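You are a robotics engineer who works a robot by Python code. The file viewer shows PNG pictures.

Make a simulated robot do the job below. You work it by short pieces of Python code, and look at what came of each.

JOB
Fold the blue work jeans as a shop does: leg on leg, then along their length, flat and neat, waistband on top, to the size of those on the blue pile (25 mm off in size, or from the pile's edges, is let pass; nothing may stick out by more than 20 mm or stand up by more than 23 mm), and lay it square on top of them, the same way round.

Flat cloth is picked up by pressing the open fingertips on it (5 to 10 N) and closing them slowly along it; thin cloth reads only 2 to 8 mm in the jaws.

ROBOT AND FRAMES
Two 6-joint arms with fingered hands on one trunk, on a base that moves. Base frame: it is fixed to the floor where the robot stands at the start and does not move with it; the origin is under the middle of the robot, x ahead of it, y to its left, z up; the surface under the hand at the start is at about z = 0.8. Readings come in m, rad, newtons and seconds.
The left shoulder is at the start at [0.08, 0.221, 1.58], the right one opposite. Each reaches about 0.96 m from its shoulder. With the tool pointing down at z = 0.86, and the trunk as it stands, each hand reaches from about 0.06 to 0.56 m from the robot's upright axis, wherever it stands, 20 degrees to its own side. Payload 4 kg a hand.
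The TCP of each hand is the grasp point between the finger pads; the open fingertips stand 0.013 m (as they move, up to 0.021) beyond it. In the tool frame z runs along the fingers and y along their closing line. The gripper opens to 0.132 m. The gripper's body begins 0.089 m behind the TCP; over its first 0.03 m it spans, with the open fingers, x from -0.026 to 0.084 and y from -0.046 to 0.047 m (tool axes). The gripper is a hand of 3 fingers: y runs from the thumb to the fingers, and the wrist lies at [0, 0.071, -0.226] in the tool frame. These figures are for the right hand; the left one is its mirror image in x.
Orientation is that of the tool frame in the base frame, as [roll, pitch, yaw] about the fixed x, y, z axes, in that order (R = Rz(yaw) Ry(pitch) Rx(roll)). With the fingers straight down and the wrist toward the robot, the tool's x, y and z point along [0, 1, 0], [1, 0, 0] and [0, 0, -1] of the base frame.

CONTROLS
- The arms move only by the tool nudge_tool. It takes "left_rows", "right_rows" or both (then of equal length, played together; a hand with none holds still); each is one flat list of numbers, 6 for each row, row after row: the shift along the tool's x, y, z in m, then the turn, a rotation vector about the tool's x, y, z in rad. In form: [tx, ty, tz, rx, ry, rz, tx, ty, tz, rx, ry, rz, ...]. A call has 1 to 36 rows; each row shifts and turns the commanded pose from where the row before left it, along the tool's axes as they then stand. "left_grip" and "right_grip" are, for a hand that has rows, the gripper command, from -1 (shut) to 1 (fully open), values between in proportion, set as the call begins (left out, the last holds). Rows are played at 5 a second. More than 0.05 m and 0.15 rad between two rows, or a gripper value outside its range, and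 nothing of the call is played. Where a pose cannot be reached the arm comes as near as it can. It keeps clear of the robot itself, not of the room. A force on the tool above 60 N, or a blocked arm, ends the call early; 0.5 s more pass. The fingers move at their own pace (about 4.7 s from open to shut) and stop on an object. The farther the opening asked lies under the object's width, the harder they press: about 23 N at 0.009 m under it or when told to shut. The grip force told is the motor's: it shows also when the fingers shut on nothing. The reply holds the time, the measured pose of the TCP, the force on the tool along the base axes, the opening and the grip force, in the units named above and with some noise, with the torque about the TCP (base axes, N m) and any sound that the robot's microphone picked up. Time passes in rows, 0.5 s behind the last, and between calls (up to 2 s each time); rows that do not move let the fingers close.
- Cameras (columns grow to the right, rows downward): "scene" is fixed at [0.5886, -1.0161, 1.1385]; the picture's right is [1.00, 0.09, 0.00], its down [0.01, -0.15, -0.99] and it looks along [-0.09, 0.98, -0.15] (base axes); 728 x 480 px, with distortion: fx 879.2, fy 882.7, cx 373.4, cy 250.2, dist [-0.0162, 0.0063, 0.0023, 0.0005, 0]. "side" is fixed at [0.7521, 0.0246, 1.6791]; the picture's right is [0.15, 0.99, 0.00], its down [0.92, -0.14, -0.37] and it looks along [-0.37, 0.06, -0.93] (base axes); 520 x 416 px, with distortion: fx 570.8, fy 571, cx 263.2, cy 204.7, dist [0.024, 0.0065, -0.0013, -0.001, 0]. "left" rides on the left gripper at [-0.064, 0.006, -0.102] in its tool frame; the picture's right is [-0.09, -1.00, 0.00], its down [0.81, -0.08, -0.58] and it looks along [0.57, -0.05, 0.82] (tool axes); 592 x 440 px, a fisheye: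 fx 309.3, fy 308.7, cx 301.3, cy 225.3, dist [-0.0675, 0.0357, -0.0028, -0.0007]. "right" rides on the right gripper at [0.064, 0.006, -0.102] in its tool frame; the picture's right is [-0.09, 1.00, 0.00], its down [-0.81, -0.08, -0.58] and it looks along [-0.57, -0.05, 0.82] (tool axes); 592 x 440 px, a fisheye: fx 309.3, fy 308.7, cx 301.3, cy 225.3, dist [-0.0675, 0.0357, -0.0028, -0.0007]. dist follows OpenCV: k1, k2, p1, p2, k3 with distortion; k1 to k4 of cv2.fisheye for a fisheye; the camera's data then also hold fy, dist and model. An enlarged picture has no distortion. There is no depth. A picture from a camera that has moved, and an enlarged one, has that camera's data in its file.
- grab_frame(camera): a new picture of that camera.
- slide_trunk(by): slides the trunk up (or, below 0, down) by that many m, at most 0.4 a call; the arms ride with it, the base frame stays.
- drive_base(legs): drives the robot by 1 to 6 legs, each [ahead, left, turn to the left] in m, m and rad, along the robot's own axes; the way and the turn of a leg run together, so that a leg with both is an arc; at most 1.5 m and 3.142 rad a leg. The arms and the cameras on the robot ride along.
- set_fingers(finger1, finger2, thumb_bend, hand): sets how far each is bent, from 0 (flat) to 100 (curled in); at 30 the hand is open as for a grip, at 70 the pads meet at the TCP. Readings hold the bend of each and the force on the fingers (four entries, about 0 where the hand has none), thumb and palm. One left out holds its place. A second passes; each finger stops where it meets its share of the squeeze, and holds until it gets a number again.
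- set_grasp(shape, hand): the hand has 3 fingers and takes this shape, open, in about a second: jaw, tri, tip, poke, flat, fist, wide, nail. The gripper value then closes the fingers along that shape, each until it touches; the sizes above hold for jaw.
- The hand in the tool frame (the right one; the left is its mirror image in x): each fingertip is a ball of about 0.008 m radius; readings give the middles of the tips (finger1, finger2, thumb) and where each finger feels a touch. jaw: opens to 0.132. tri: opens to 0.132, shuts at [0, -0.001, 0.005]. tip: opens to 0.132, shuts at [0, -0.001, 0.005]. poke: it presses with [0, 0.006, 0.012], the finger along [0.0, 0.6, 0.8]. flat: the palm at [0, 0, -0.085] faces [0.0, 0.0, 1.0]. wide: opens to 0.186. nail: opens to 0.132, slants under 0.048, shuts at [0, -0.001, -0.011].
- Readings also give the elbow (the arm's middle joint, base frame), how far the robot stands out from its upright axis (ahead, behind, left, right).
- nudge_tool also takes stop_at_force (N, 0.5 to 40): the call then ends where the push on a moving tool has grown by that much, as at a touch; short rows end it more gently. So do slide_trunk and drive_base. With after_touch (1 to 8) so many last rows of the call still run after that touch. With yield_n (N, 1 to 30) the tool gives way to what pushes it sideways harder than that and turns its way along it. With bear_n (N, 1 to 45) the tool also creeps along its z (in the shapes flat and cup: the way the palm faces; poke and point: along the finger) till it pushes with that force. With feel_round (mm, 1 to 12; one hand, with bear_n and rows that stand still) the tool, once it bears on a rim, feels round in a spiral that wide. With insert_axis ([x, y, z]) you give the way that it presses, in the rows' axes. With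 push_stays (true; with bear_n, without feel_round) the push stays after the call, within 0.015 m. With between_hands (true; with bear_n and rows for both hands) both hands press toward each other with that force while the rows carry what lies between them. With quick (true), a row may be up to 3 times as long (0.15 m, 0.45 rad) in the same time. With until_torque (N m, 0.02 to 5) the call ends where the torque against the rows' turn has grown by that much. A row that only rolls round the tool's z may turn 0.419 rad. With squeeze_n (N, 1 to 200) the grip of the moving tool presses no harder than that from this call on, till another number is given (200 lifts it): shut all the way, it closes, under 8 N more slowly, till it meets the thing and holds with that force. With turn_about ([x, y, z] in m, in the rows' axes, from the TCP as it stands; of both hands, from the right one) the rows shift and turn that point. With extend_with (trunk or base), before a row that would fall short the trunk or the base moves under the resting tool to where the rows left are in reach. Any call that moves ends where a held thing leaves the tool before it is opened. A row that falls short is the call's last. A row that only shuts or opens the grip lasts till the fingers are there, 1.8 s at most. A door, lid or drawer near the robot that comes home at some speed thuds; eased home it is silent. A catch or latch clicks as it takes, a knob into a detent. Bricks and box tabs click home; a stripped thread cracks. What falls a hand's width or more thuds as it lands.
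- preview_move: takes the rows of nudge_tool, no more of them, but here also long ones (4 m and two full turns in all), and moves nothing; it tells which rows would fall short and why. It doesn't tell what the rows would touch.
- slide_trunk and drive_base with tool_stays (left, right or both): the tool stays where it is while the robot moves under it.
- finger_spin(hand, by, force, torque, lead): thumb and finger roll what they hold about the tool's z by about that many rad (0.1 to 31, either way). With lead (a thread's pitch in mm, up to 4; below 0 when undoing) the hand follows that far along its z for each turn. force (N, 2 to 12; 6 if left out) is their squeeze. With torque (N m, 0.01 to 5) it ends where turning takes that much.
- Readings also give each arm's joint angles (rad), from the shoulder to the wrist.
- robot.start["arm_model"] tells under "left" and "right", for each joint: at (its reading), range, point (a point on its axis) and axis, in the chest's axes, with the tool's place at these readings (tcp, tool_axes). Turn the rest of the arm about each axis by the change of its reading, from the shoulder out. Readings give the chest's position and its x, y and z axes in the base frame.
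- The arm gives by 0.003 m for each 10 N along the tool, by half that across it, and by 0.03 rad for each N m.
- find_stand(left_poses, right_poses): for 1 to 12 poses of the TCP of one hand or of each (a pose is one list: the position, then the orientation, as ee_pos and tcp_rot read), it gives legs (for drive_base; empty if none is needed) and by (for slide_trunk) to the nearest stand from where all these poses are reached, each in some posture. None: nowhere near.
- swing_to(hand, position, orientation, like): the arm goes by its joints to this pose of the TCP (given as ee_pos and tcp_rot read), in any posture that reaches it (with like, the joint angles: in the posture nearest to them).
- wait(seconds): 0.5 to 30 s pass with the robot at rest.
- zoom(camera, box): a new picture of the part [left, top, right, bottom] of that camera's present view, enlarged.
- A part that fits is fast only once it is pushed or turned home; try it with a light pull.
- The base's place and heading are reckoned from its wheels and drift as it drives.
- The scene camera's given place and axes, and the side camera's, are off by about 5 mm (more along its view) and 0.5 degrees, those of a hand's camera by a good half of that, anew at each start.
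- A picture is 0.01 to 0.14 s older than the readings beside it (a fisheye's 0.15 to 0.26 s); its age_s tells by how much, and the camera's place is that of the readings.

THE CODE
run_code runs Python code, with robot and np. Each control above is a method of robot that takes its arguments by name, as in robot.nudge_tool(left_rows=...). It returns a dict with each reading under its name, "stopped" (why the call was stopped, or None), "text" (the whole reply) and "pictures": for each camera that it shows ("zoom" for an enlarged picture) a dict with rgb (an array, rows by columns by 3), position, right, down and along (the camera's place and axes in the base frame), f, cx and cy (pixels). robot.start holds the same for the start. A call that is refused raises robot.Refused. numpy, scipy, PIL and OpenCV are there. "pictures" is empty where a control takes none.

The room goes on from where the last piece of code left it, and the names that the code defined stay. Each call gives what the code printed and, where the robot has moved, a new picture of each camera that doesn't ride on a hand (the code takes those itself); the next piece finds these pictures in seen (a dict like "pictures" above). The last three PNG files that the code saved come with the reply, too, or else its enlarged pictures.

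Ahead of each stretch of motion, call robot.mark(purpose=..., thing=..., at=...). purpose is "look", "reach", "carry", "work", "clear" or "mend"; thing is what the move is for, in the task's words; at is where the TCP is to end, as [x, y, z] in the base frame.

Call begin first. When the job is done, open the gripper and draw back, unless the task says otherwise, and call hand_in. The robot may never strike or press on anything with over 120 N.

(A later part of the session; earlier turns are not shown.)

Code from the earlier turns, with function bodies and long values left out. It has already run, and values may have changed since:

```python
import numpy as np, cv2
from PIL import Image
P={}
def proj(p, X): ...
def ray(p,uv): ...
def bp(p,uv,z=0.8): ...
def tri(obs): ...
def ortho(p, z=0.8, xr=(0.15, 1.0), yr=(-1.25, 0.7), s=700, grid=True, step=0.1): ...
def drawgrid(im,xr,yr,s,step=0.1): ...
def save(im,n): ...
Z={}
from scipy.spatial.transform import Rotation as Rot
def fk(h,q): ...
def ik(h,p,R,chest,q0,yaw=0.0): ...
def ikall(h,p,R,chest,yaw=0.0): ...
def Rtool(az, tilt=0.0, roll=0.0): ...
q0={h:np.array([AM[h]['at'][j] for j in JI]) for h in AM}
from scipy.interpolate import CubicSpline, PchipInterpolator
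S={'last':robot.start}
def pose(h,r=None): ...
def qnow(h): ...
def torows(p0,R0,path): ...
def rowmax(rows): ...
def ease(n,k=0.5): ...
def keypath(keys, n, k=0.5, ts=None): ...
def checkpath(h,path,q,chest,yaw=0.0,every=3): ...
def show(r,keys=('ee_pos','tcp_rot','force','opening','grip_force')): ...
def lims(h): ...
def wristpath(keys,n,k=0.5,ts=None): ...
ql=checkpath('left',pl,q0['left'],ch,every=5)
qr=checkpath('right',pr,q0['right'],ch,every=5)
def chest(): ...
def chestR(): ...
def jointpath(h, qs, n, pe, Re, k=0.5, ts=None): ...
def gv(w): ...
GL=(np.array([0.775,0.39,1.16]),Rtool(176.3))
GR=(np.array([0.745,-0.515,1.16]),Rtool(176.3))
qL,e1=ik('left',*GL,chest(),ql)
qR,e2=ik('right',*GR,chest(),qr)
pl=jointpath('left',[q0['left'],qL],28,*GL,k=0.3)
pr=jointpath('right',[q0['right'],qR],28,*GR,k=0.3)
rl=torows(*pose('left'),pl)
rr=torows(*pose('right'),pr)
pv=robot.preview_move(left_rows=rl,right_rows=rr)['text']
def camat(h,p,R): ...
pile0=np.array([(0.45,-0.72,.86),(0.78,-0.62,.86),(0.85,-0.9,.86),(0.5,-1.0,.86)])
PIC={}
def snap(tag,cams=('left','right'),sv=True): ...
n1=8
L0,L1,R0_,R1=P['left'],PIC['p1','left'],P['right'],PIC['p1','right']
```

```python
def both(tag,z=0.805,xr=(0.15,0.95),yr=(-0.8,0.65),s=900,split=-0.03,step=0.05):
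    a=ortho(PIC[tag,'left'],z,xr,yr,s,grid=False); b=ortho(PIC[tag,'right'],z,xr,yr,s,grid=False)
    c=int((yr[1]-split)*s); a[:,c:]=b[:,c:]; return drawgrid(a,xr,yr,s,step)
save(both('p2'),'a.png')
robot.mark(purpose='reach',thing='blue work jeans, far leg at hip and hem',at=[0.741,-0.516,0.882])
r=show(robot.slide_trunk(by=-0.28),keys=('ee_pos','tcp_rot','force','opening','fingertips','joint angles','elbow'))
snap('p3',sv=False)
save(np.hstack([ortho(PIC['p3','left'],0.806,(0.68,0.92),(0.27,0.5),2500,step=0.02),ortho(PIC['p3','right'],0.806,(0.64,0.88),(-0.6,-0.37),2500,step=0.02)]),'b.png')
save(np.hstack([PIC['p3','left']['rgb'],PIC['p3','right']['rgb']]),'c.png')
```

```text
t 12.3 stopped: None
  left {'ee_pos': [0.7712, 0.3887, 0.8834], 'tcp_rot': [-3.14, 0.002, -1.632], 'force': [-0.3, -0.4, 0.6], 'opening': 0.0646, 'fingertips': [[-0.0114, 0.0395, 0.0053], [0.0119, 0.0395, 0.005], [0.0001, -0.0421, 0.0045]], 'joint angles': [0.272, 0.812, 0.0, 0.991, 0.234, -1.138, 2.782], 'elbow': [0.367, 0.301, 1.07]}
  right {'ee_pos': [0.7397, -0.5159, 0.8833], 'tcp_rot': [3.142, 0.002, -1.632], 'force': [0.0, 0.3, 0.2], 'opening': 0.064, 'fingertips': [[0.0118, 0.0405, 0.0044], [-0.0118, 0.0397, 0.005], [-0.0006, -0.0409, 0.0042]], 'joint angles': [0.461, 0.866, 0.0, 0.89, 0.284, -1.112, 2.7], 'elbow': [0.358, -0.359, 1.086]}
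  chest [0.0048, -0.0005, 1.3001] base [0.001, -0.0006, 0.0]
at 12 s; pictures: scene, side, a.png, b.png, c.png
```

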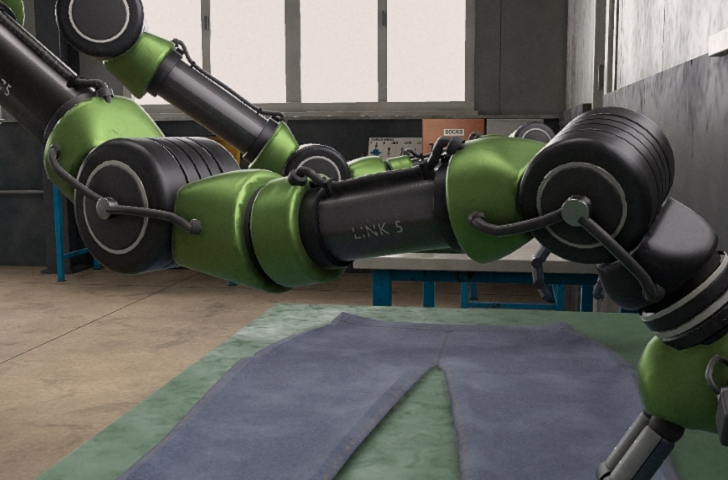

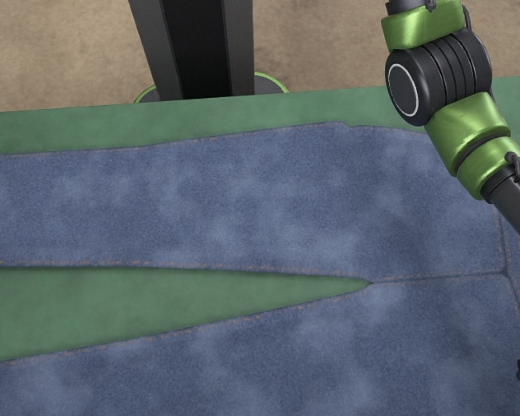

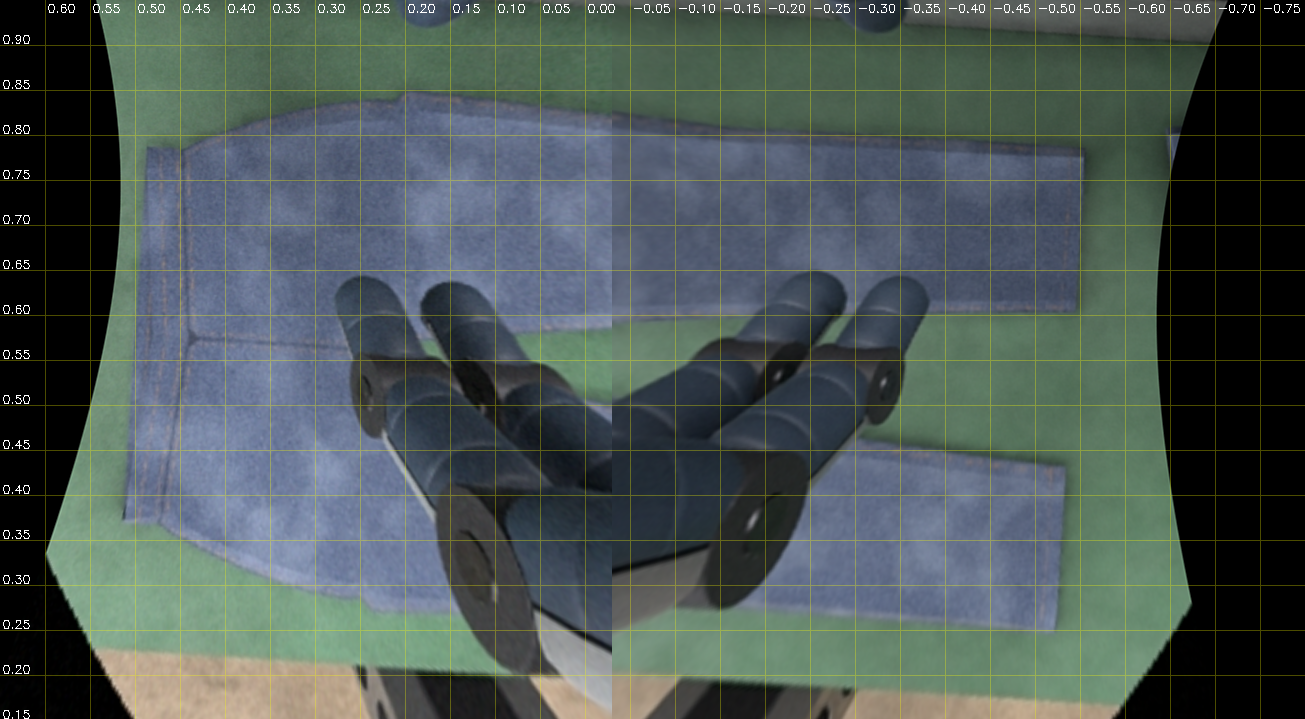

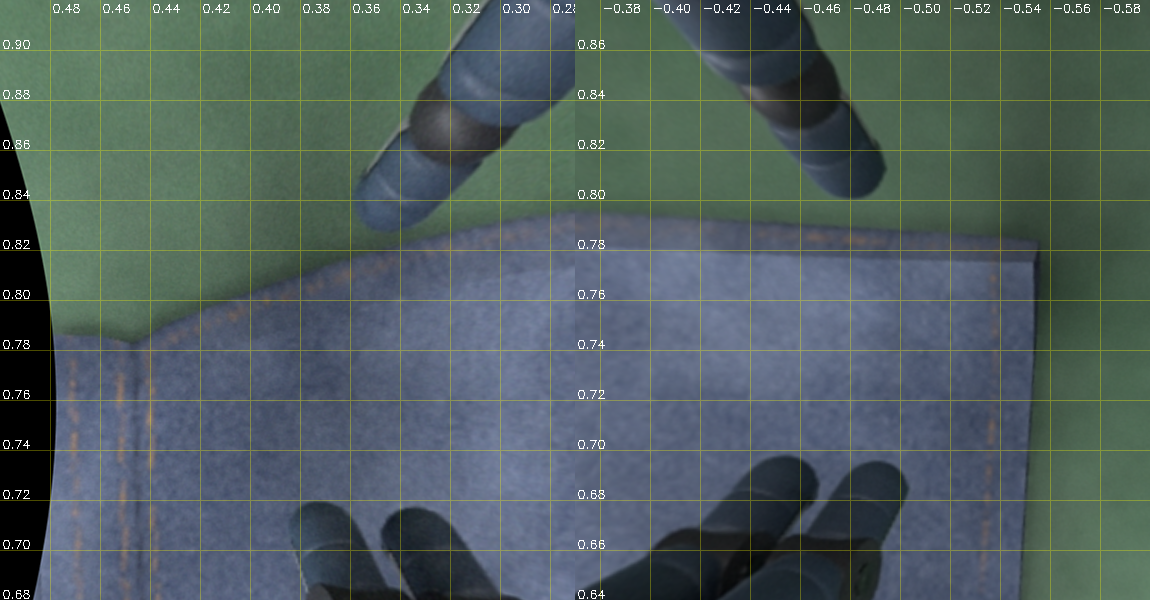

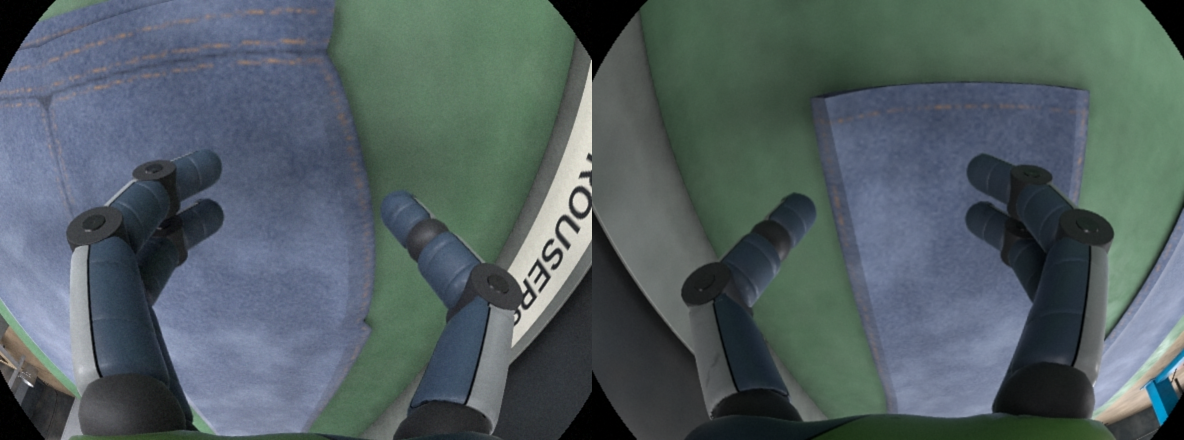

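```python
def go(L=None,R=None,**kw):
    a={}
    if L is not None: a['left_rows']=torows(*pose('left'),L)
    if R is not None: a['right_rows']=torows(*pose('right'),R)
    return robot.nudge_tool(**a,**kw)
def prev(L=None,R=None):
    a={}
    if L is not None: a['left_rows']=torows(*pose('left'),L); print('L',rowmax(a['left_rows']))
    if R is not None: a['right_rows']=torows(*pose('right'),R); print('R',rowmax(a['right_rows']))
    t=robot.preview_move(**a)['text']; print('\n'.join(l for l in t.split('\n') if 'fingertips' not in l)); return 'every row is in reach' in t
def hands(tag):
    snap(tag,sv=False); im=np.hstack([PIC[tag,'left']['rgb'],PIC[tag,'right']['rgb']])
    Image.fromarray(im).resize((1776,660),Image.LANCZOS).save(tag+'.png')
RB=Rtool(176.3)
L=[(np.array([0.775,0.387,z]),RB) for z in (0.872,0.858,0.845,0.836,0.829,0.823,0.818,0.813,0.808,0.803,0.798)]
Rr=[(np.array([x,-0.513,z]),RB) for x,z in zip([0.746,0.751]+[0.754]*9,(0.872,0.858,0.845,0.836,0.829,0.823,0.818,0.813,0.808,0.803,0.798))]
if prev(L,Rr):
    robot.mark(purpose='reach',thing='blue work jeans, far outer seam',at=[0.754,-0.513,0.815])
    r=show(go(L,Rr,left_grip=gv(0.058),right_grip=gv(0.058),stop_at_force=4),keys=('ee_pos','tcp_rot','force','opening','finger forces','fingertips'))
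    print(r['text'][:300])
    hands('p4')
```

```text
L (11, np.float64(0.014), np.float64(0.004))
R (11, np.float64(0.0149), np.float64(0.004))
every row is in reach
t 16.0 stopped: stopped in row 9 (right hand): the force on the tool changed by as much as was asked; the commanded pose now lies on the row's line, as far along as the tool got
  left {'ee_pos': [0.7757, 0.3873, 0.8165], 'tcp_rot': [3.138, 0.002, -1.641], 'force': [-0.3, -0.1, 1.4], 'opening': 0.0576, 'finger forces': [0.1, 0.1, 0.0, 0.0, 0.0, 0.0], 'fingertips': [[-0.0127, 0.0367, 0.0046], [0.0114, 0.0366, 0.0059], [-0.0001, -0.0383, 0.0045]]}
  right {'ee_pos': [0.7556, -0.513, 0.8173], 'tcp_rot': [3.138, 0.002, -1.641], 'force': [1.2, 0.4, 1.8], 'opening': 0.0582, 'finger forces': [0.1, 0.0, 0.0, 0.0, 0.0, 0.1], 'fingertips': [[0.0125, 0.0369, 0.0063], [-0.0117, 0.0362, 0.0067], [-0.0006, -0.0384, 0.0044]]}
  chest [0.0049, -0.0003, 1.3] base [0.001, -0.0006, 0.0]
time_s: 16.0
left_ee_pos: [0.7757, 0.3873, 0.8165]
left_tcp_rot: [3.138, 0.002, -1.641]
left_force: [-0.3, -0.1, 1.4]
left_torque: [0.03, -0.04, 0.01]
left_opening: 0.0576
left_grip_force: 0.1
left_shape: jaw
left_bend: [52.0, 52.0, 53.0]
left_finger forces: [0.1, 0.1, 0.0, 0.0, 0.0, 0.0]
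left_finge
at 16 s; pictures: scene, side, p4.png
```

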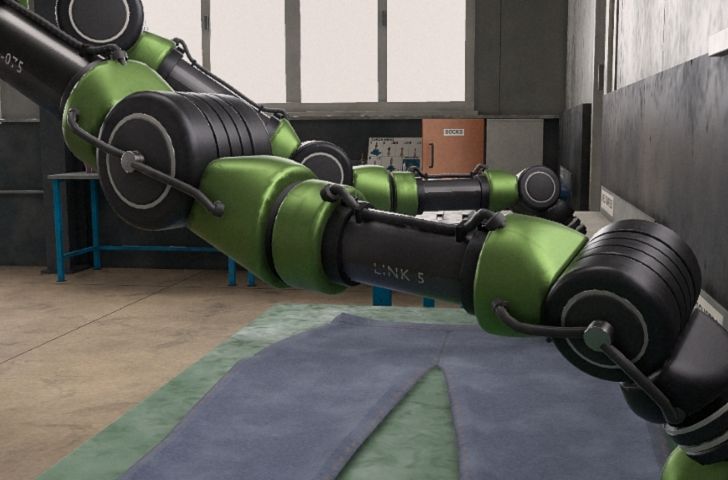

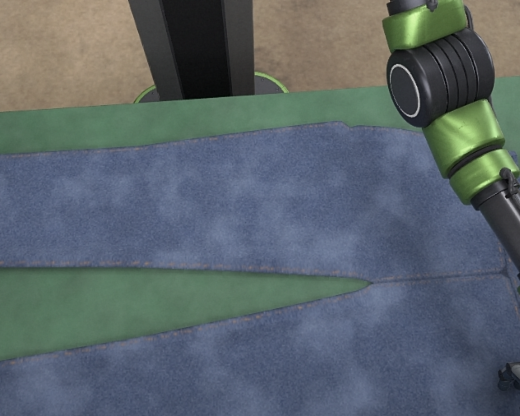

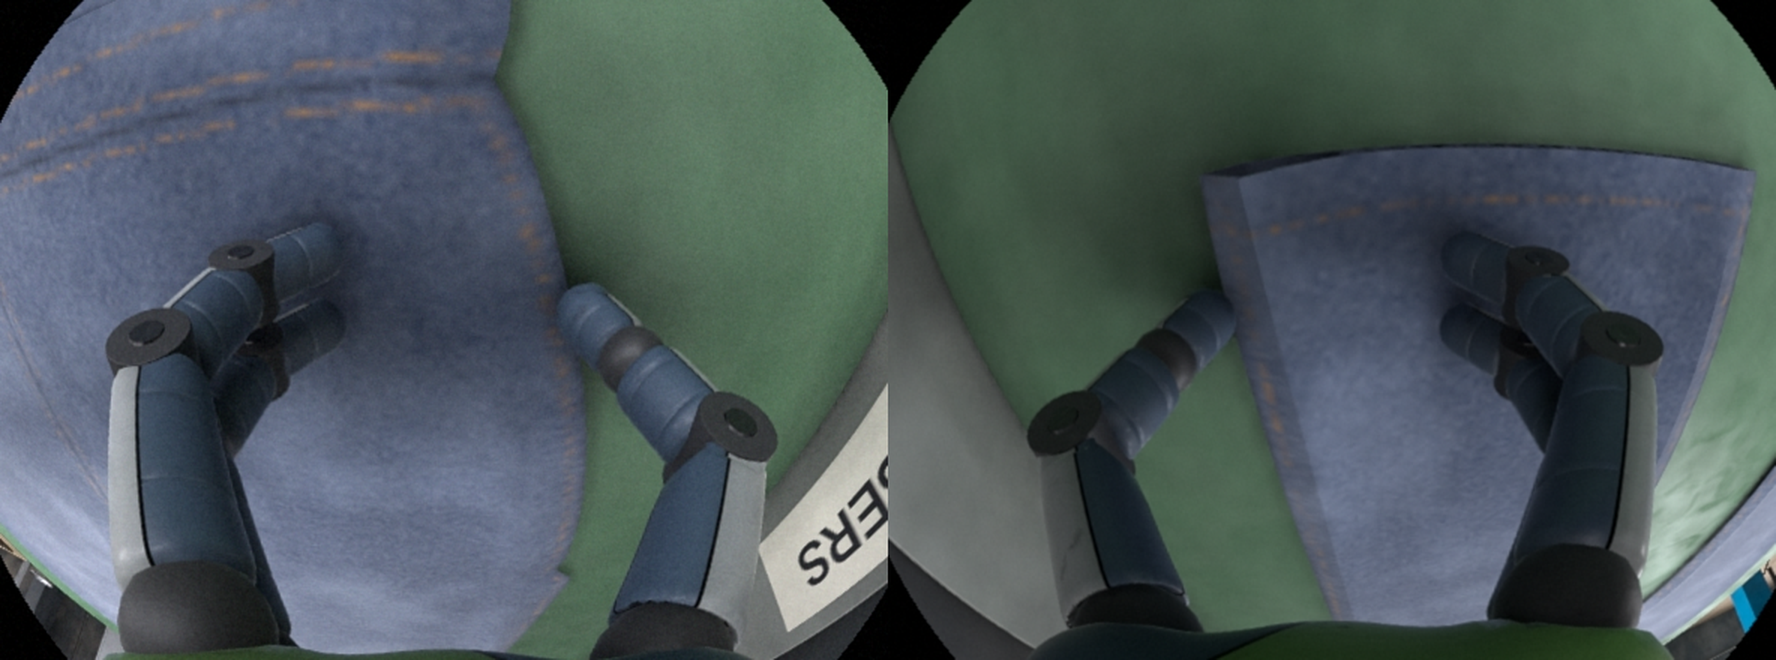

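```python
KF=('ee_pos','tcp_rot','force','opening','grip_force','finger forces','fingertips')
robot.mark(purpose='work',thing='blue work jeans, pinch the far outer seam',at=[0.729,-0.511,0.815])
t=-np.radians(1.0)
rows=[0,0,0,t,0,0]*3+[0]*6*2
r=show(robot.nudge_tool(left_rows=rows,right_rows=rows,bear_n=6),keys=KF)
rows=[0,0.0026,0,0,0,0]*10+[0]*6*3
r=show(robot.nudge_tool(left_rows=rows,right_rows=rows,bear_n=6,left_grip=-1,right_grip=-1),keys=KF)
hands('p5')
```

```text
t 17.4 stopped: None
  left {'ee_pos': [0.7766, 0.3875, 0.8154], 'tcp_rot': [3.091, -0.004, -1.639], 'force': [-0.9, -0.6, 5.7], 'opening': 0.0579, 'grip_force': 0.0, 'finger forces': [0.1, 0.0, 0.0, 0.1, 5.3, 0.0], 'fingertips': [[-0.0127, 0.0367, 0.0046], [0.0114, 0.0366, 0.0059], [-0.0006, -0.0384, 0.0039]]}
  right {'ee_pos': [0.755, -0.5131, 0.8157], 'tcp_rot': [3.103, 0.0, -1.642], 'force': [0.4, 0.7, 1.6], 'opening': 0.0579, 'grip_force': 0.1, 'finger forces': [0.1, 0.1, 0.0, 0.0, 1.4, 0.0], 'fingertips': [[0.0123, 0.0363, 0.0058], [-0.0115, 0.037, 0.005], [-0.0006, -0.0384, 0.0044]]}
  chest [0.0039, -0.0008, 1.3001] base [0.001, -0.0006, 0.0]
t 20.6 stopped: None
  left {'ee_pos': [0.749, 0.3884, 0.8163], 'tcp_rot': [3.086, -0.005, -1.64], 'force': [-2.5, -1.6, 7.4], 'opening': 0.0042, 'grip_force': 22.7, 'finger forces': [0.0, 0.0, 0.0, 0.0, 0.0, 0.1], 'fingertips': [[-0.0118, 0.0044, 0.0053], [0.0121, 0.0062, 0.0069], [0.0002, -0.0128, 0.0022]]}
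  right {'ee_pos': [0.7274, -0.51, 0.8169], 'tcp_rot': [3.105, -0.002, -1.642], 'force': [-0.8, 2.0, 7.2], 'opening': 0.0, 'grip_force': 23.5, 'finger forces': [0.1, 0.0, 0.1, 0.1, 0.0, 0.0], 'fingertips': [[0.0111, 0.0058, 0.0063], [-0.011, 0.0061, 0.0061], [-0.0003, -0.0113, 0.0038]]}
  chest [0.0025, -0.0002, 1.3001] base [0.0009, -0.0006, 0.0]
at 21 s; pictures: scene, side, p5.png
```

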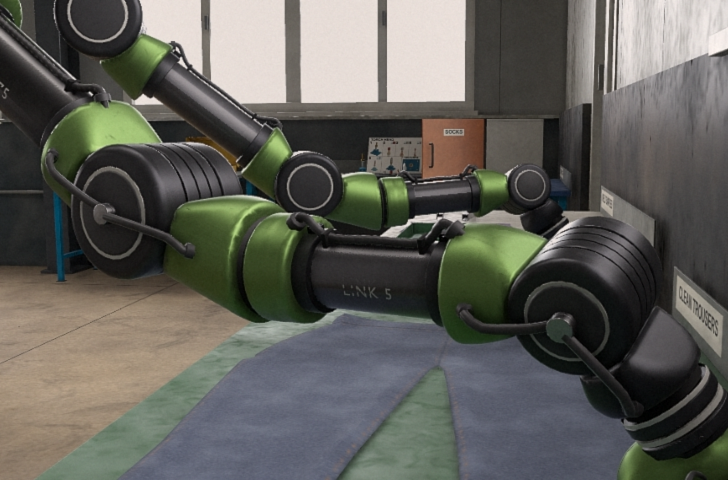

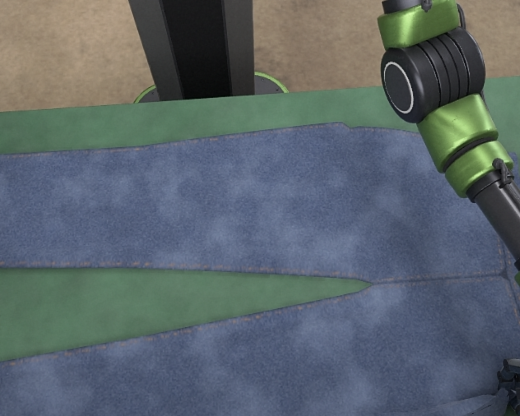

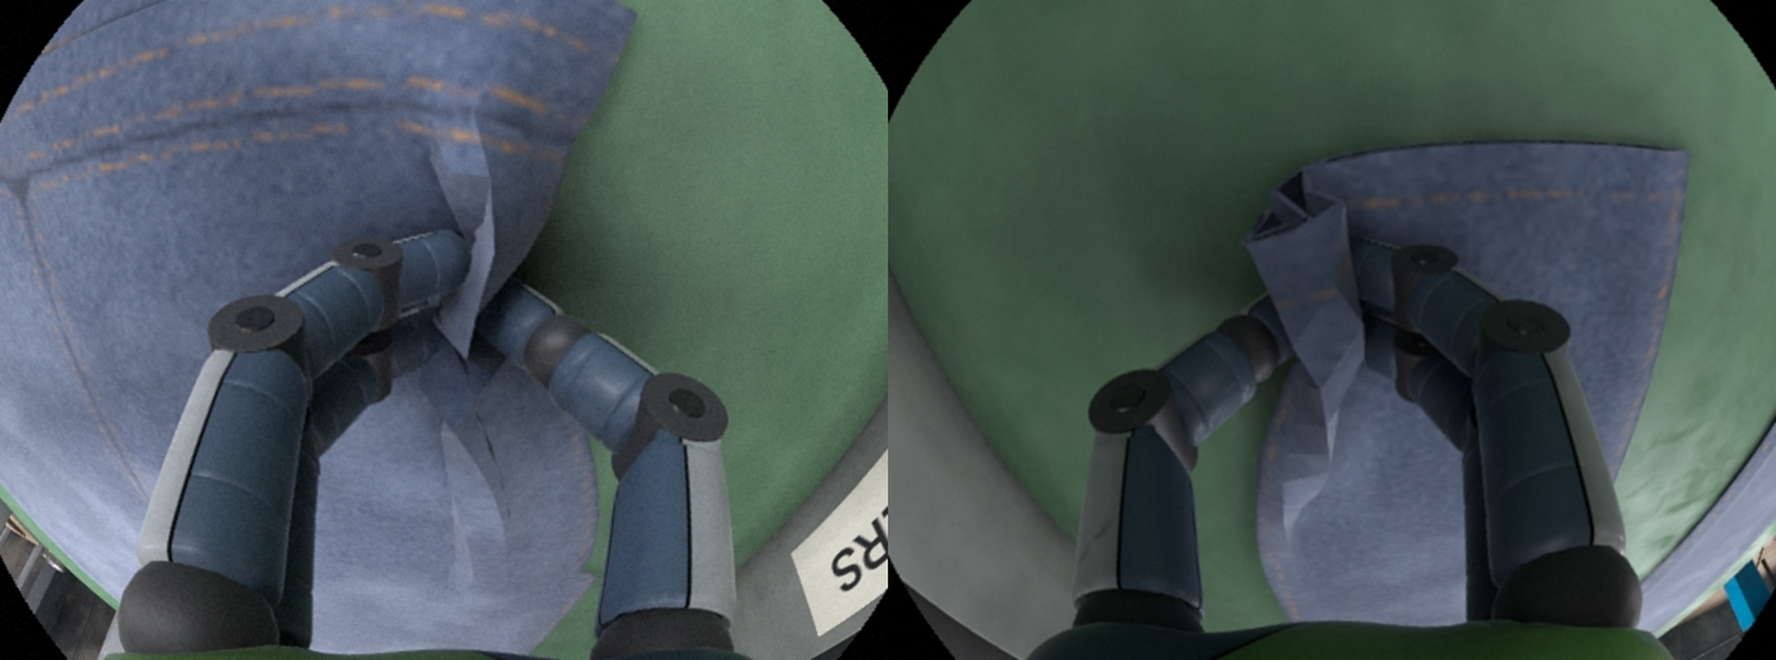

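```python
nn=np.array([0.998,-0.061,0]); uu=np.array([-0.061,-0.998,0]); ez=np.array([0,0,1.])
gL=pose('left')[0].copy(); gR=pose('right')[0].copy()
RL,RR=0.176,0.209
cL=gL-RL*nn; cR=gR-RR*nn
def arc(c,R,th,dip=0.13,top=0.03):
    t=np.radians(th); r=R*(1-dip*abs(np.sin(2*t))-top*np.sin(t)); return c+r*np.cos(t)*nn+r*np.sin(t)*ez
ths=90*ease(13,0.6)
L=[(arc(cL,RL,t)-uu*0.003*t/90,Rtool(176.3,3-18*t/90)) for t in ths]
Rr=[(arc(cR,RR,t)+uu*0.003*t/90,Rtool(176.3,2-17*t/90)) for t in ths]
if prev(L,Rr):
    robot.mark(purpose='work',thing='blue work jeans, fold far leg onto near leg',at=list(Rr[-1][0]))
    r=show(go(L,Rr),keys=('ee_pos','tcp_rot','force','opening','elbow'))
    hands('p6')
```

```text
L (13, np.float64(0.0242), np.float64(0.032))
R (13, np.float64(0.0288), np.float64(0.031))
every row is in reach
t 23.9 stopped: None
  left {'ee_pos': [0.5728, 0.4002, 0.9817], 'tcp_rot': [-2.878, 0.003, -1.638], 'force': [-0.1, -4.7, -1.6], 'opening': 0.0038, 'elbow': [0.214, 0.29, 0.955]}
  right {'ee_pos': [0.5189, -0.4996, 1.0159], 'tcp_rot': [-2.883, 0.0, -1.627], 'force': [0.5, 3.9, -0.6], 'opening': 0.0, 'elbow': [0.212, -0.337, 0.967]}
  chest [0.0033, -0.0004, 1.3001] base [0.001, -0.0006, 0.0]
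at 26 s; pictures: scene, side, p6.png
```

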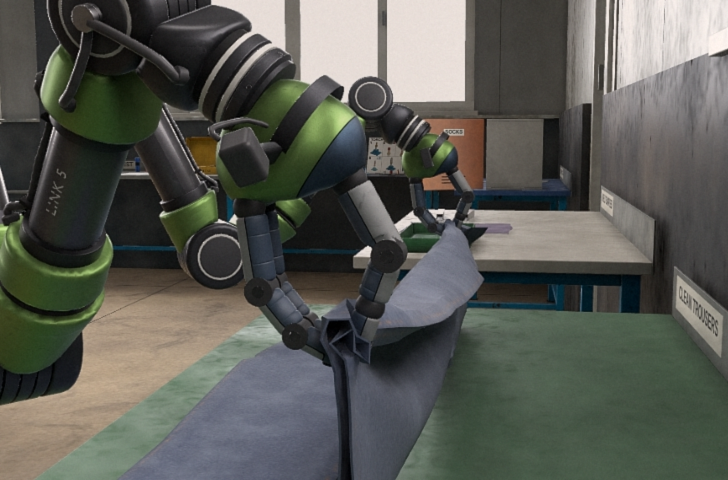

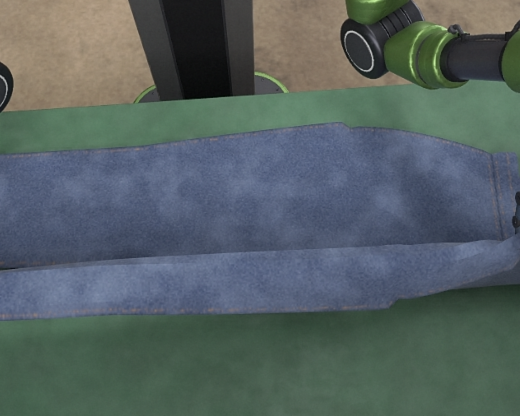

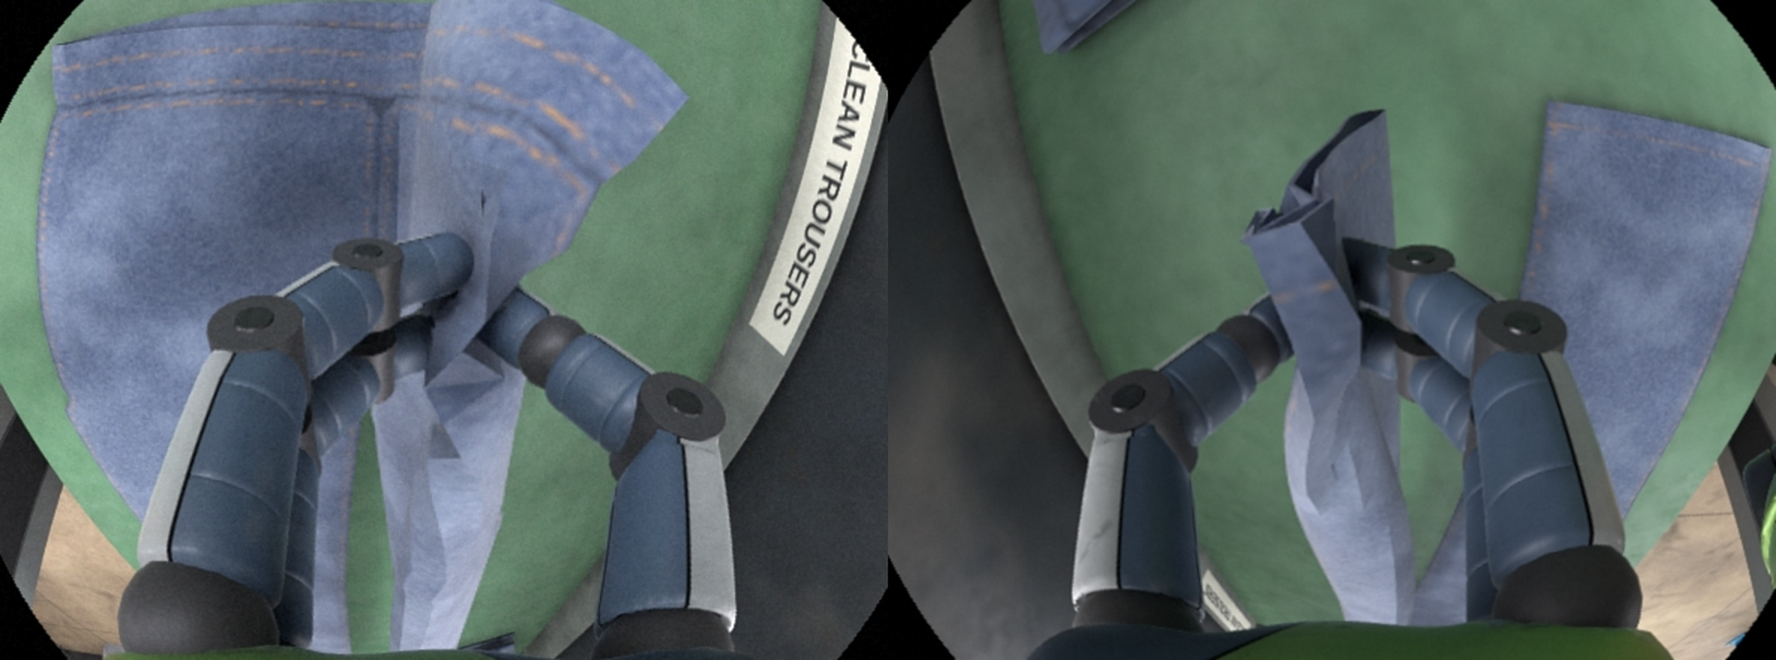

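```python
def half2(ths):
    tl=lambda t:-15-27*min((t-90)/70,1)
    L=[(arc(cL,RL,t,dip=0.18)-uu*0.003+ez*0.012*(t-90)/90,Rtool(176.3,tl(t))) for t in ths]
    Rr=[(arc(cR,RR,t,dip=0.25)+uu*0.003+ez*0.012*(t-90)/90,Rtool(176.3,tl(t))) for t in ths]
    return L,Rr
L,Rr=half2(90+85*ease(14,0.3))
checkpath('left',L,qnow('left'),chest());checkpath('right',Rr,qnow('right'),chest())
if prev(L,Rr):
    L,Rr=half2(90+62*ease(11,0.5))
    robot.mark(purpose='work',thing='blue work jeans, fold far leg onto near leg',at=list(Rr[-1][0]))
    r=show(go(L,Rr),keys=('ee_pos','tcp_rot','force','opening','elbow'))
    hands('p7')
```

```text
l 0 [0.56  0.403 0.982] [ 0.5    0.278  2.119  0.465 -1.499  2.77 ] err 0.000 elb [0.201 0.287 0.951] wr [0.428 0.411 1.178]
  l 3 [0.518 0.406 0.958] [ 0.599  0.087  2.233  0.597 -1.362  2.663] err 0.000 elb [0.137 0.26  0.931] wr [0.364 0.415 1.137]
  l 6 [0.479 0.408 0.926] [ 0.729 -0.12   2.274  0.816 -1.185  2.445] err 0.000 elb [0.073 0.215 0.924] wr [0.301 0.419 1.081]
  l 9 [0.442 0.41  0.892] [ 0.885 -0.287  2.234  1.122 -1.09   2.12 ] err 0.000 elb [0.034 0.166 0.93 ] wr [0.244 0.423 1.021]
  l 12 [0.411 0.412 0.854] [ 1.006 -0.367  2.157  1.298 -1.124  1.89 ] err 0.000 elb [0.025 0.136 0.937] wr [0.208 0.425 0.975]
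  l 13 [0.404 0.412 0.842] [ 1.032 -0.38   2.131  1.324 -1.138  1.841] err 0.000 elb [0.025 0.131 0.938] wr [0.201 0.426 0.963]
left worst err 0.0000 margin 0.23 maxstep 0.12
  r 0 [ 0.503 -0.499  1.011] [ 0.742  0.333  2.15   0.551 -1.609  2.747] err 0.000 elb [ 0.195 -0.329  0.959] wr [ 0.371 -0.491  1.207]
  r 3 [ 0.457 -0.496  0.975] [ 0.867  0.121  2.255  0.701 -1.466  2.616] err 0.000 elb [ 0.132 -0.285  0.933] wr [ 0.302 -0.486  1.154]
  r 6 [ 0.416 -0.494  0.935] [ 1.019 -0.088  2.274  0.927 -1.307  2.379] err 0.000 elb [ 0.081 -0.226  0.924] wr [ 0.238 -0.482  1.091]
  r 9 [ 0.372 -0.491  0.899] [ 1.21  -0.246  2.225  1.214 -1.269  2.074] err 0.000 elb [ 0.059 -0.171  0.927] wr [ 0.175 -0.479  1.029]
  r 12 [ 0.331 -0.489  0.859] [ 1.379 -0.321  2.139  1.365 -1.361  1.858] err 0.000 elb [ 0.063 -0.141  0.933] wr [ 0.128 -0.476  0.98 ]
  r 13 [ 0.32  -0.488  0.846] [ 1.419 -0.332  2.107  1.383 -1.39   1.807] err 0.000 elb [ 0.065 -0.136  0.934] wr [ 0.117 -0.475  0.966]
right worst err 0.0000 margin 0.25 maxstep 0.10
L (14, np.float64(0.0171), np.float64(0.048))
R (14, np.float64(0.0202), np.float64(0.048))
every row is in reach
t 29.2 stopped: None
  left {'ee_pos': [0.4431, 0.4096, 0.8943], 'tcp_rot': [-2.463, 0.0, -1.635], 'force': [0.8, -4.6, -0.7], 'opening': 0.0038, 'elbow': [0.036, 0.167, 0.9299]}
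  right {'ee_pos': [0.375, -0.4899, 0.9035], 'tcp_rot': [-2.463, 0.004, -1.642], 'force': [1.8, 4.5, 1.7], 'opening': 0.0, 'elbow': [0.061, -0.171, 0.927]}
  chest [0.0013, -0.0002, 1.3001] base [0.001, -0.0006, 0.0]
at 30 s; pictures: scene, side, p7.png
```

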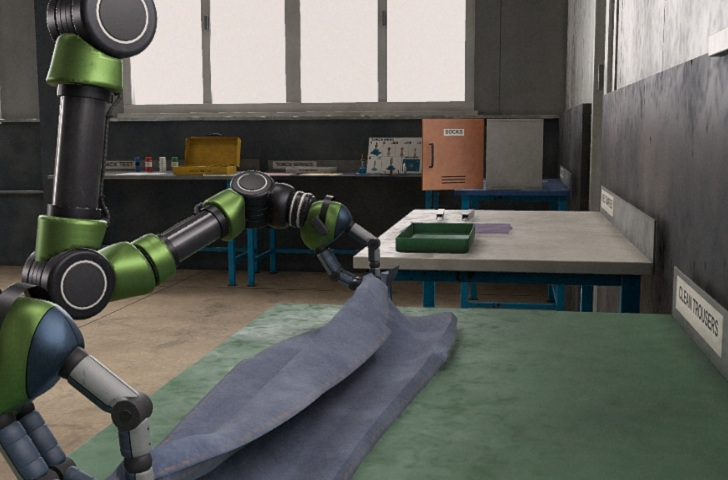

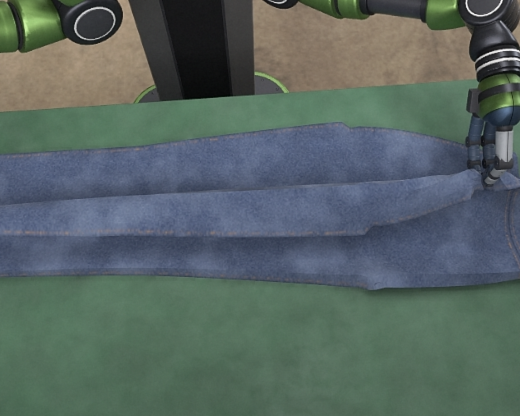

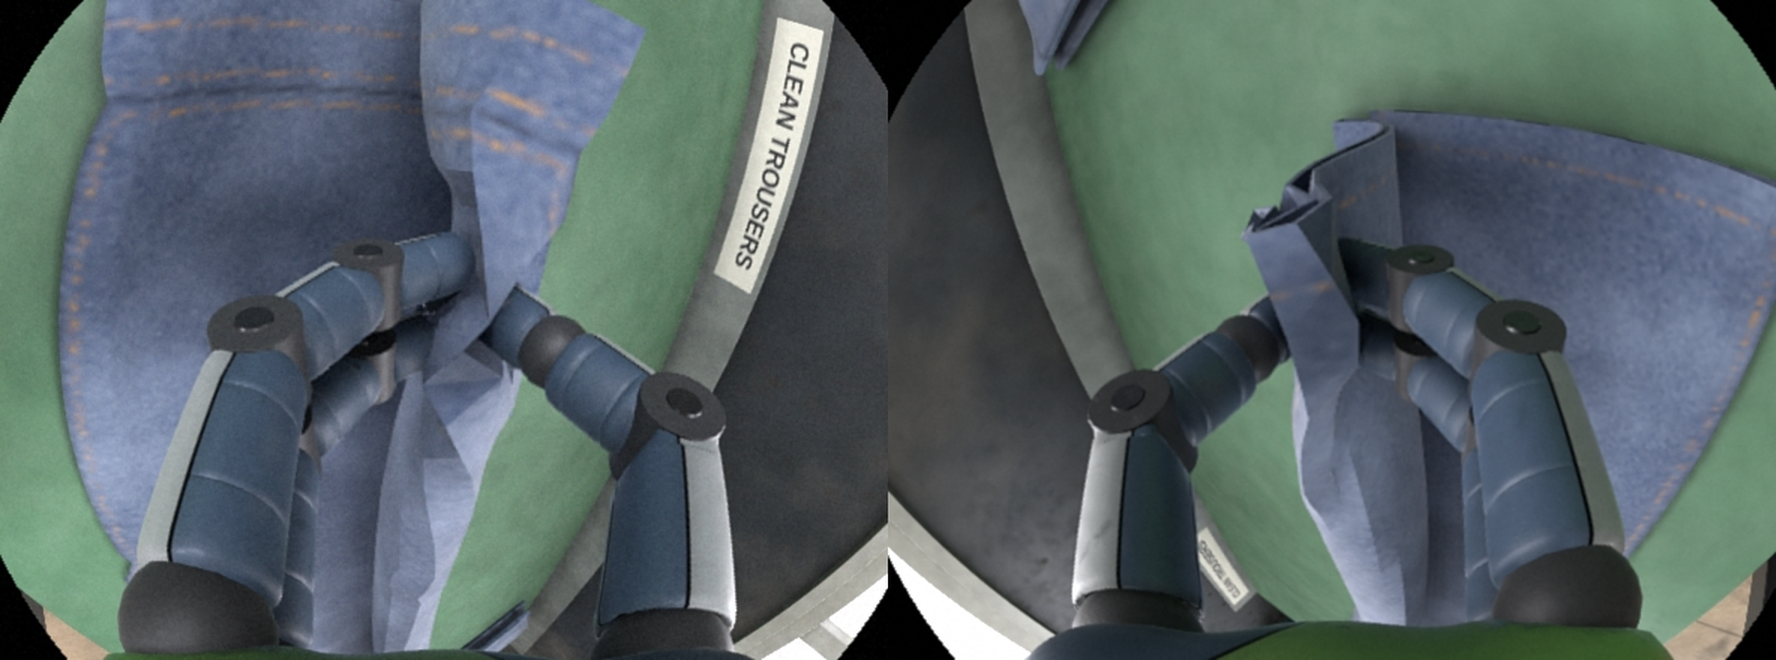

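```python
pL,pR=pose('left')[0],pose('right')[0]
eL=np.array([0.398,0.408,0.846]); eR=np.array([0.311,-0.484,0.846])
L=keypath([[*pL,176.3,-39,0],[*eL,176.3,-45,0]],7,k=0.7)
Rr=keypath([[*pR,176.3,-39,0],[*eR,176.3,-45,0]],7,k=0.7)
if prev(L,Rr):
    robot.mark(purpose='work',thing='blue work jeans, fold far leg onto near leg',at=list(eR))
    r=show(go(L,Rr,stop_at_force=15),keys=('ee_pos','tcp_rot','force','opening','elbow'))
    hands('p8')
```

```text
L (7, np.float64(0.0131), np.float64(0.021))
R (7, np.float64(0.0171), np.float64(0.021))
every row is in reach
t 33.7 stopped: None
  left {'ee_pos': [0.3981, 0.4094, 0.8469], 'tcp_rot': [-2.358, 0.001, -1.634], 'force': [2.1, -2.6, 0.0], 'opening': 0.0038, 'elbow': [0.026, 0.12, 0.941]}
  right {'ee_pos': [0.3113, -0.4859, 0.8457], 'tcp_rot': [-2.356, -0.001, -1.633], 'force': [1.6, 3.8, 1.5], 'opening': 0.0, 'elbow': [0.072, -0.13, 0.934]}
  chest [0.001, -0.0002, 1.3001] base [0.001, -0.0006, 0.0]
at 34 s; pictures: scene, side, p8.png
```

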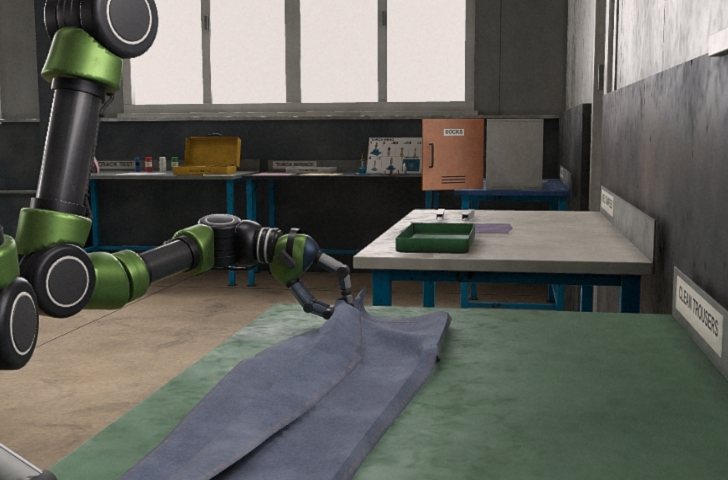

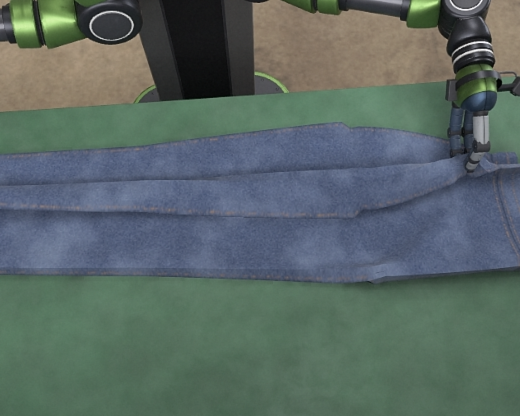

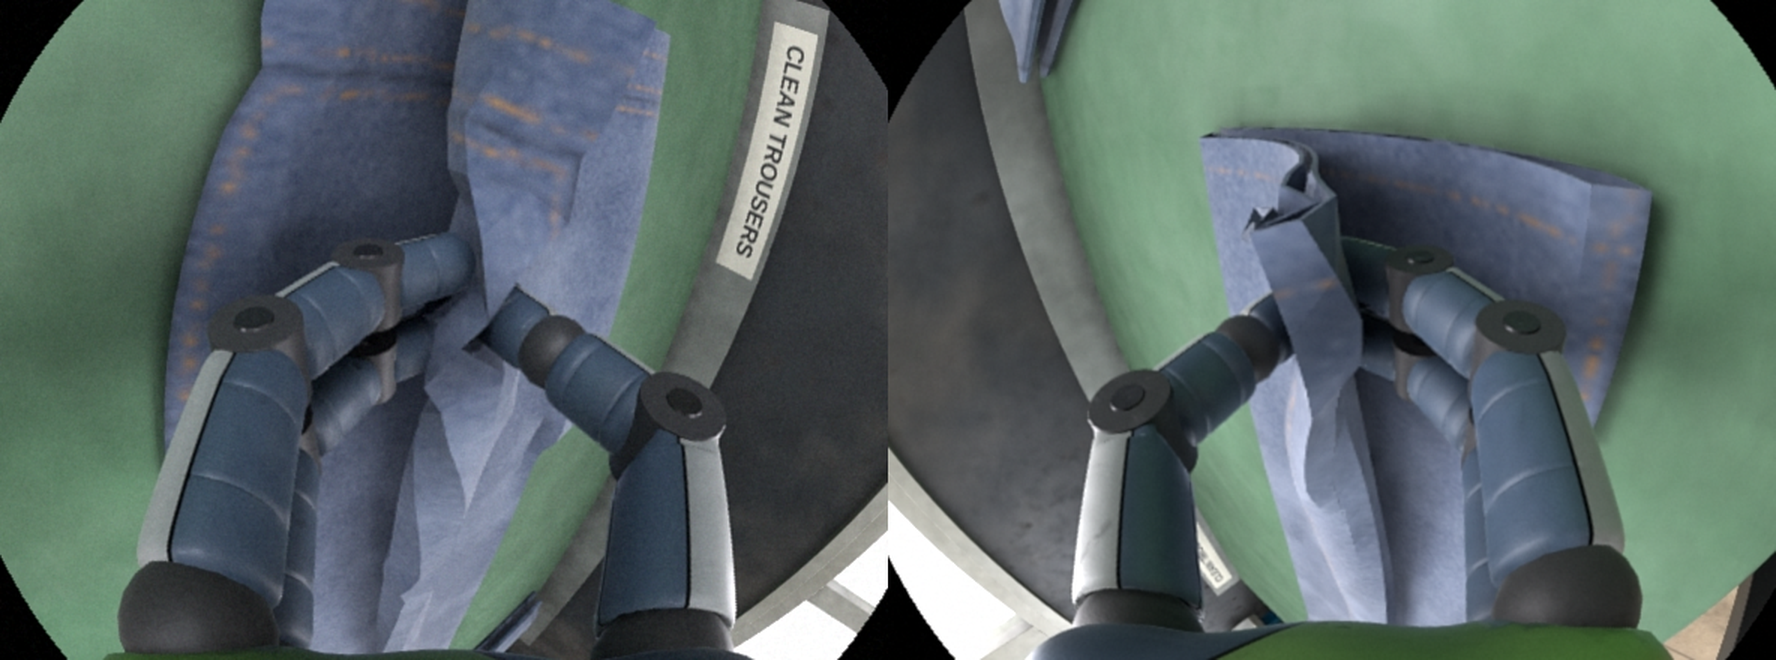

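```python
pL,pR=pose('left')[0],pose('right')[0]
def rel(p):
    return keypath([[*p,176.3,-45,0],[*(p-0.003*nn),176.3,-42,0],[*(p-0.025*nn+0.002*ez),176.3,-27,0],[*(p-0.06*nn+0.0*ez),176.3,-15,0]],12,k=0.3,ts=[0,1,2,3])
L,Rr=rel(pL),rel(pR)
if prev(L,Rr):
    robot.mark(purpose='clear',thing='blue work jeans',at=list(Rr[-1][0]))
    r=show(go(L,Rr,left_grip=gv(0.05),right_grip=gv(0.05)),keys=('ee_pos','tcp_rot','force','opening','elbow'))
    hands('p9')
```

```text
L (12, np.float64(0.0086), np.float64(0.092))
R (12, np.float64(0.0086), np.float64(0.092))
every row is in reach
t 37.6 stopped: None
  left {'ee_pos': [0.3396, 0.4133, 0.8452], 'tcp_rot': [-2.876, 0.0, -1.632], 'force': [0.2, 0.0, 0.0], 'opening': 0.0506, 'elbow': [0.033, 0.149, 0.933]}
  right {'ee_pos': [0.252, -0.4829, 0.8445], 'tcp_rot': [-2.882, -0.002, -1.639], 'force': [0.7, 0.7, 1.5], 'opening': 0.0509, 'elbow': [0.068, -0.155, 0.9291]}
  chest [0.0009, -0.0001, 1.3001] base [0.001, -0.0006, 0.0]
at 38 s; pictures: scene, side, p9.png
```

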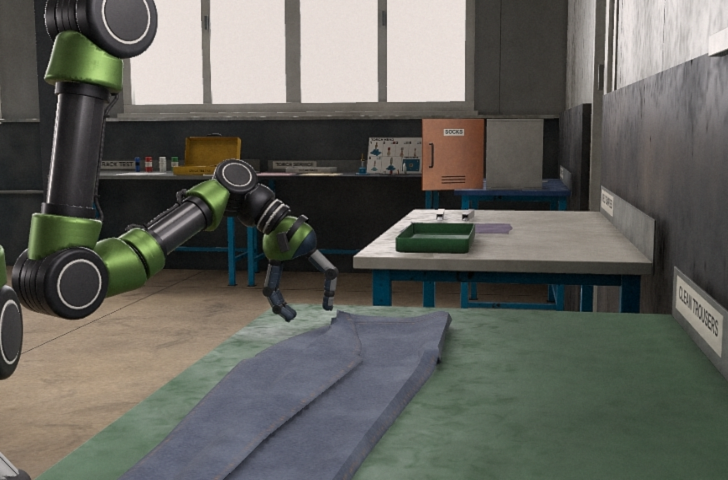

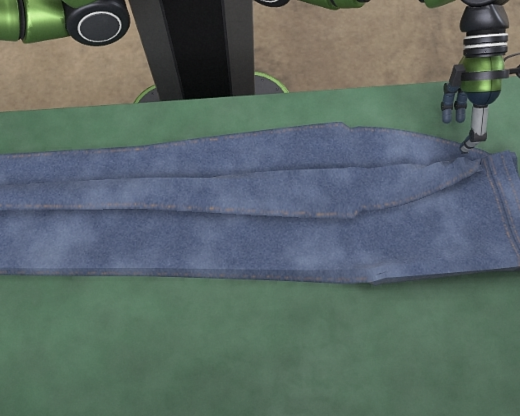

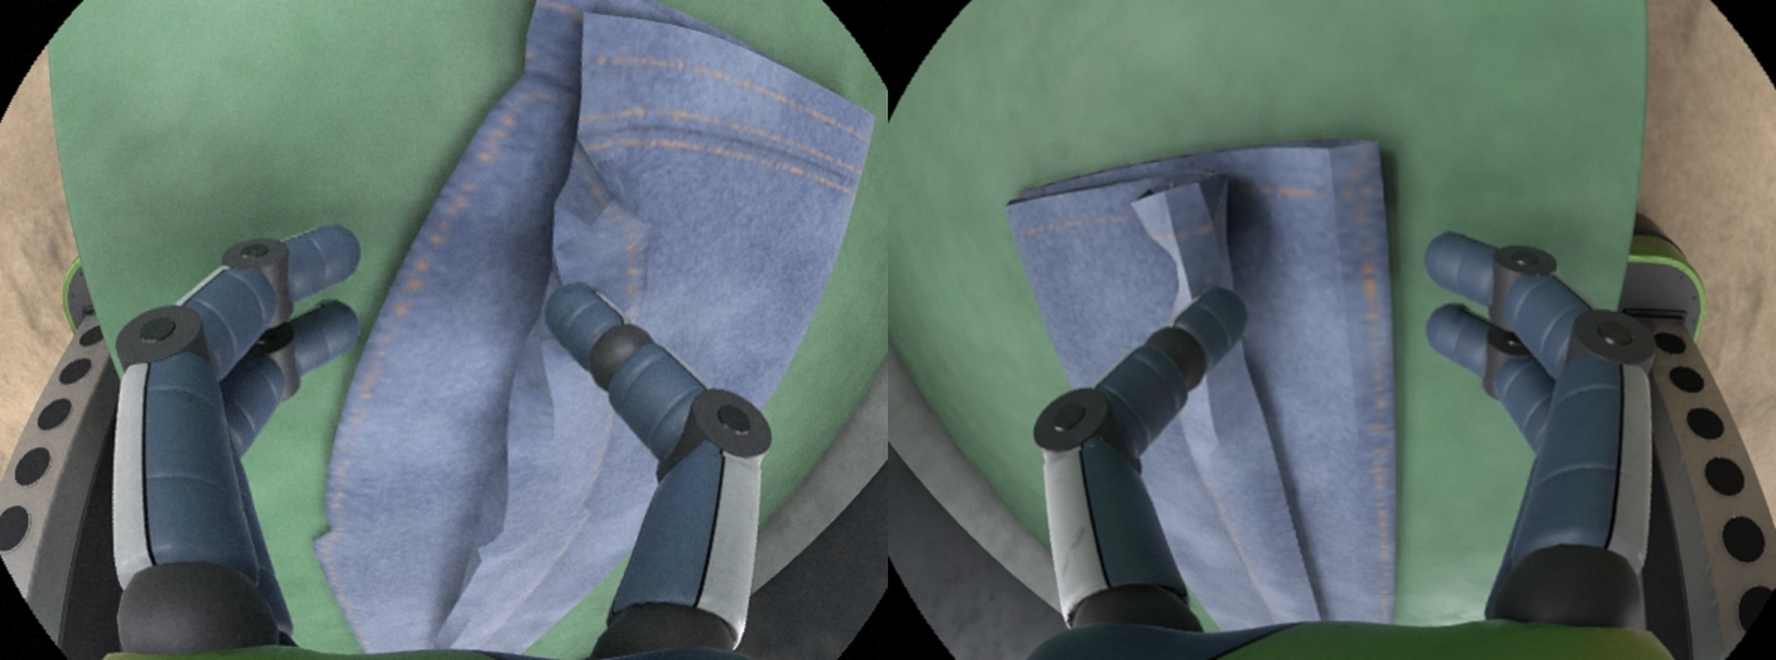

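```python
snap('p9',cams=('side','scene'),sv=False)
a=ortho(PIC['p9','side'],0.812,(0.2,0.65),(-0.4,0.55),1400,step=0.05)
b=np.hstack([ortho(PIC['p9','left'],0.812,(0.2,0.65),(0.075,0.55),1400,step=0.05),ortho(PIC['p9','right'],0.812,(0.1,0.55),(-0.6,-0.125),1400,step=0.05)])
w=min(a.shape[1],b.shape[1]); save(np.vstack([a[:,:w],b[:,:w]]),'a.png')
z=robot.zoom(camera='scene',box=[150,290,470,480])['pictures']['zoom']; save(z['rgb'],'b.png')
z=robot.zoom(camera='right',box=[60,70,300,310])['pictures']['zoom']; save(z['rgb'],'c.png')
```

```text
at 38 s; pictures: a.png, b.png, c.png
```

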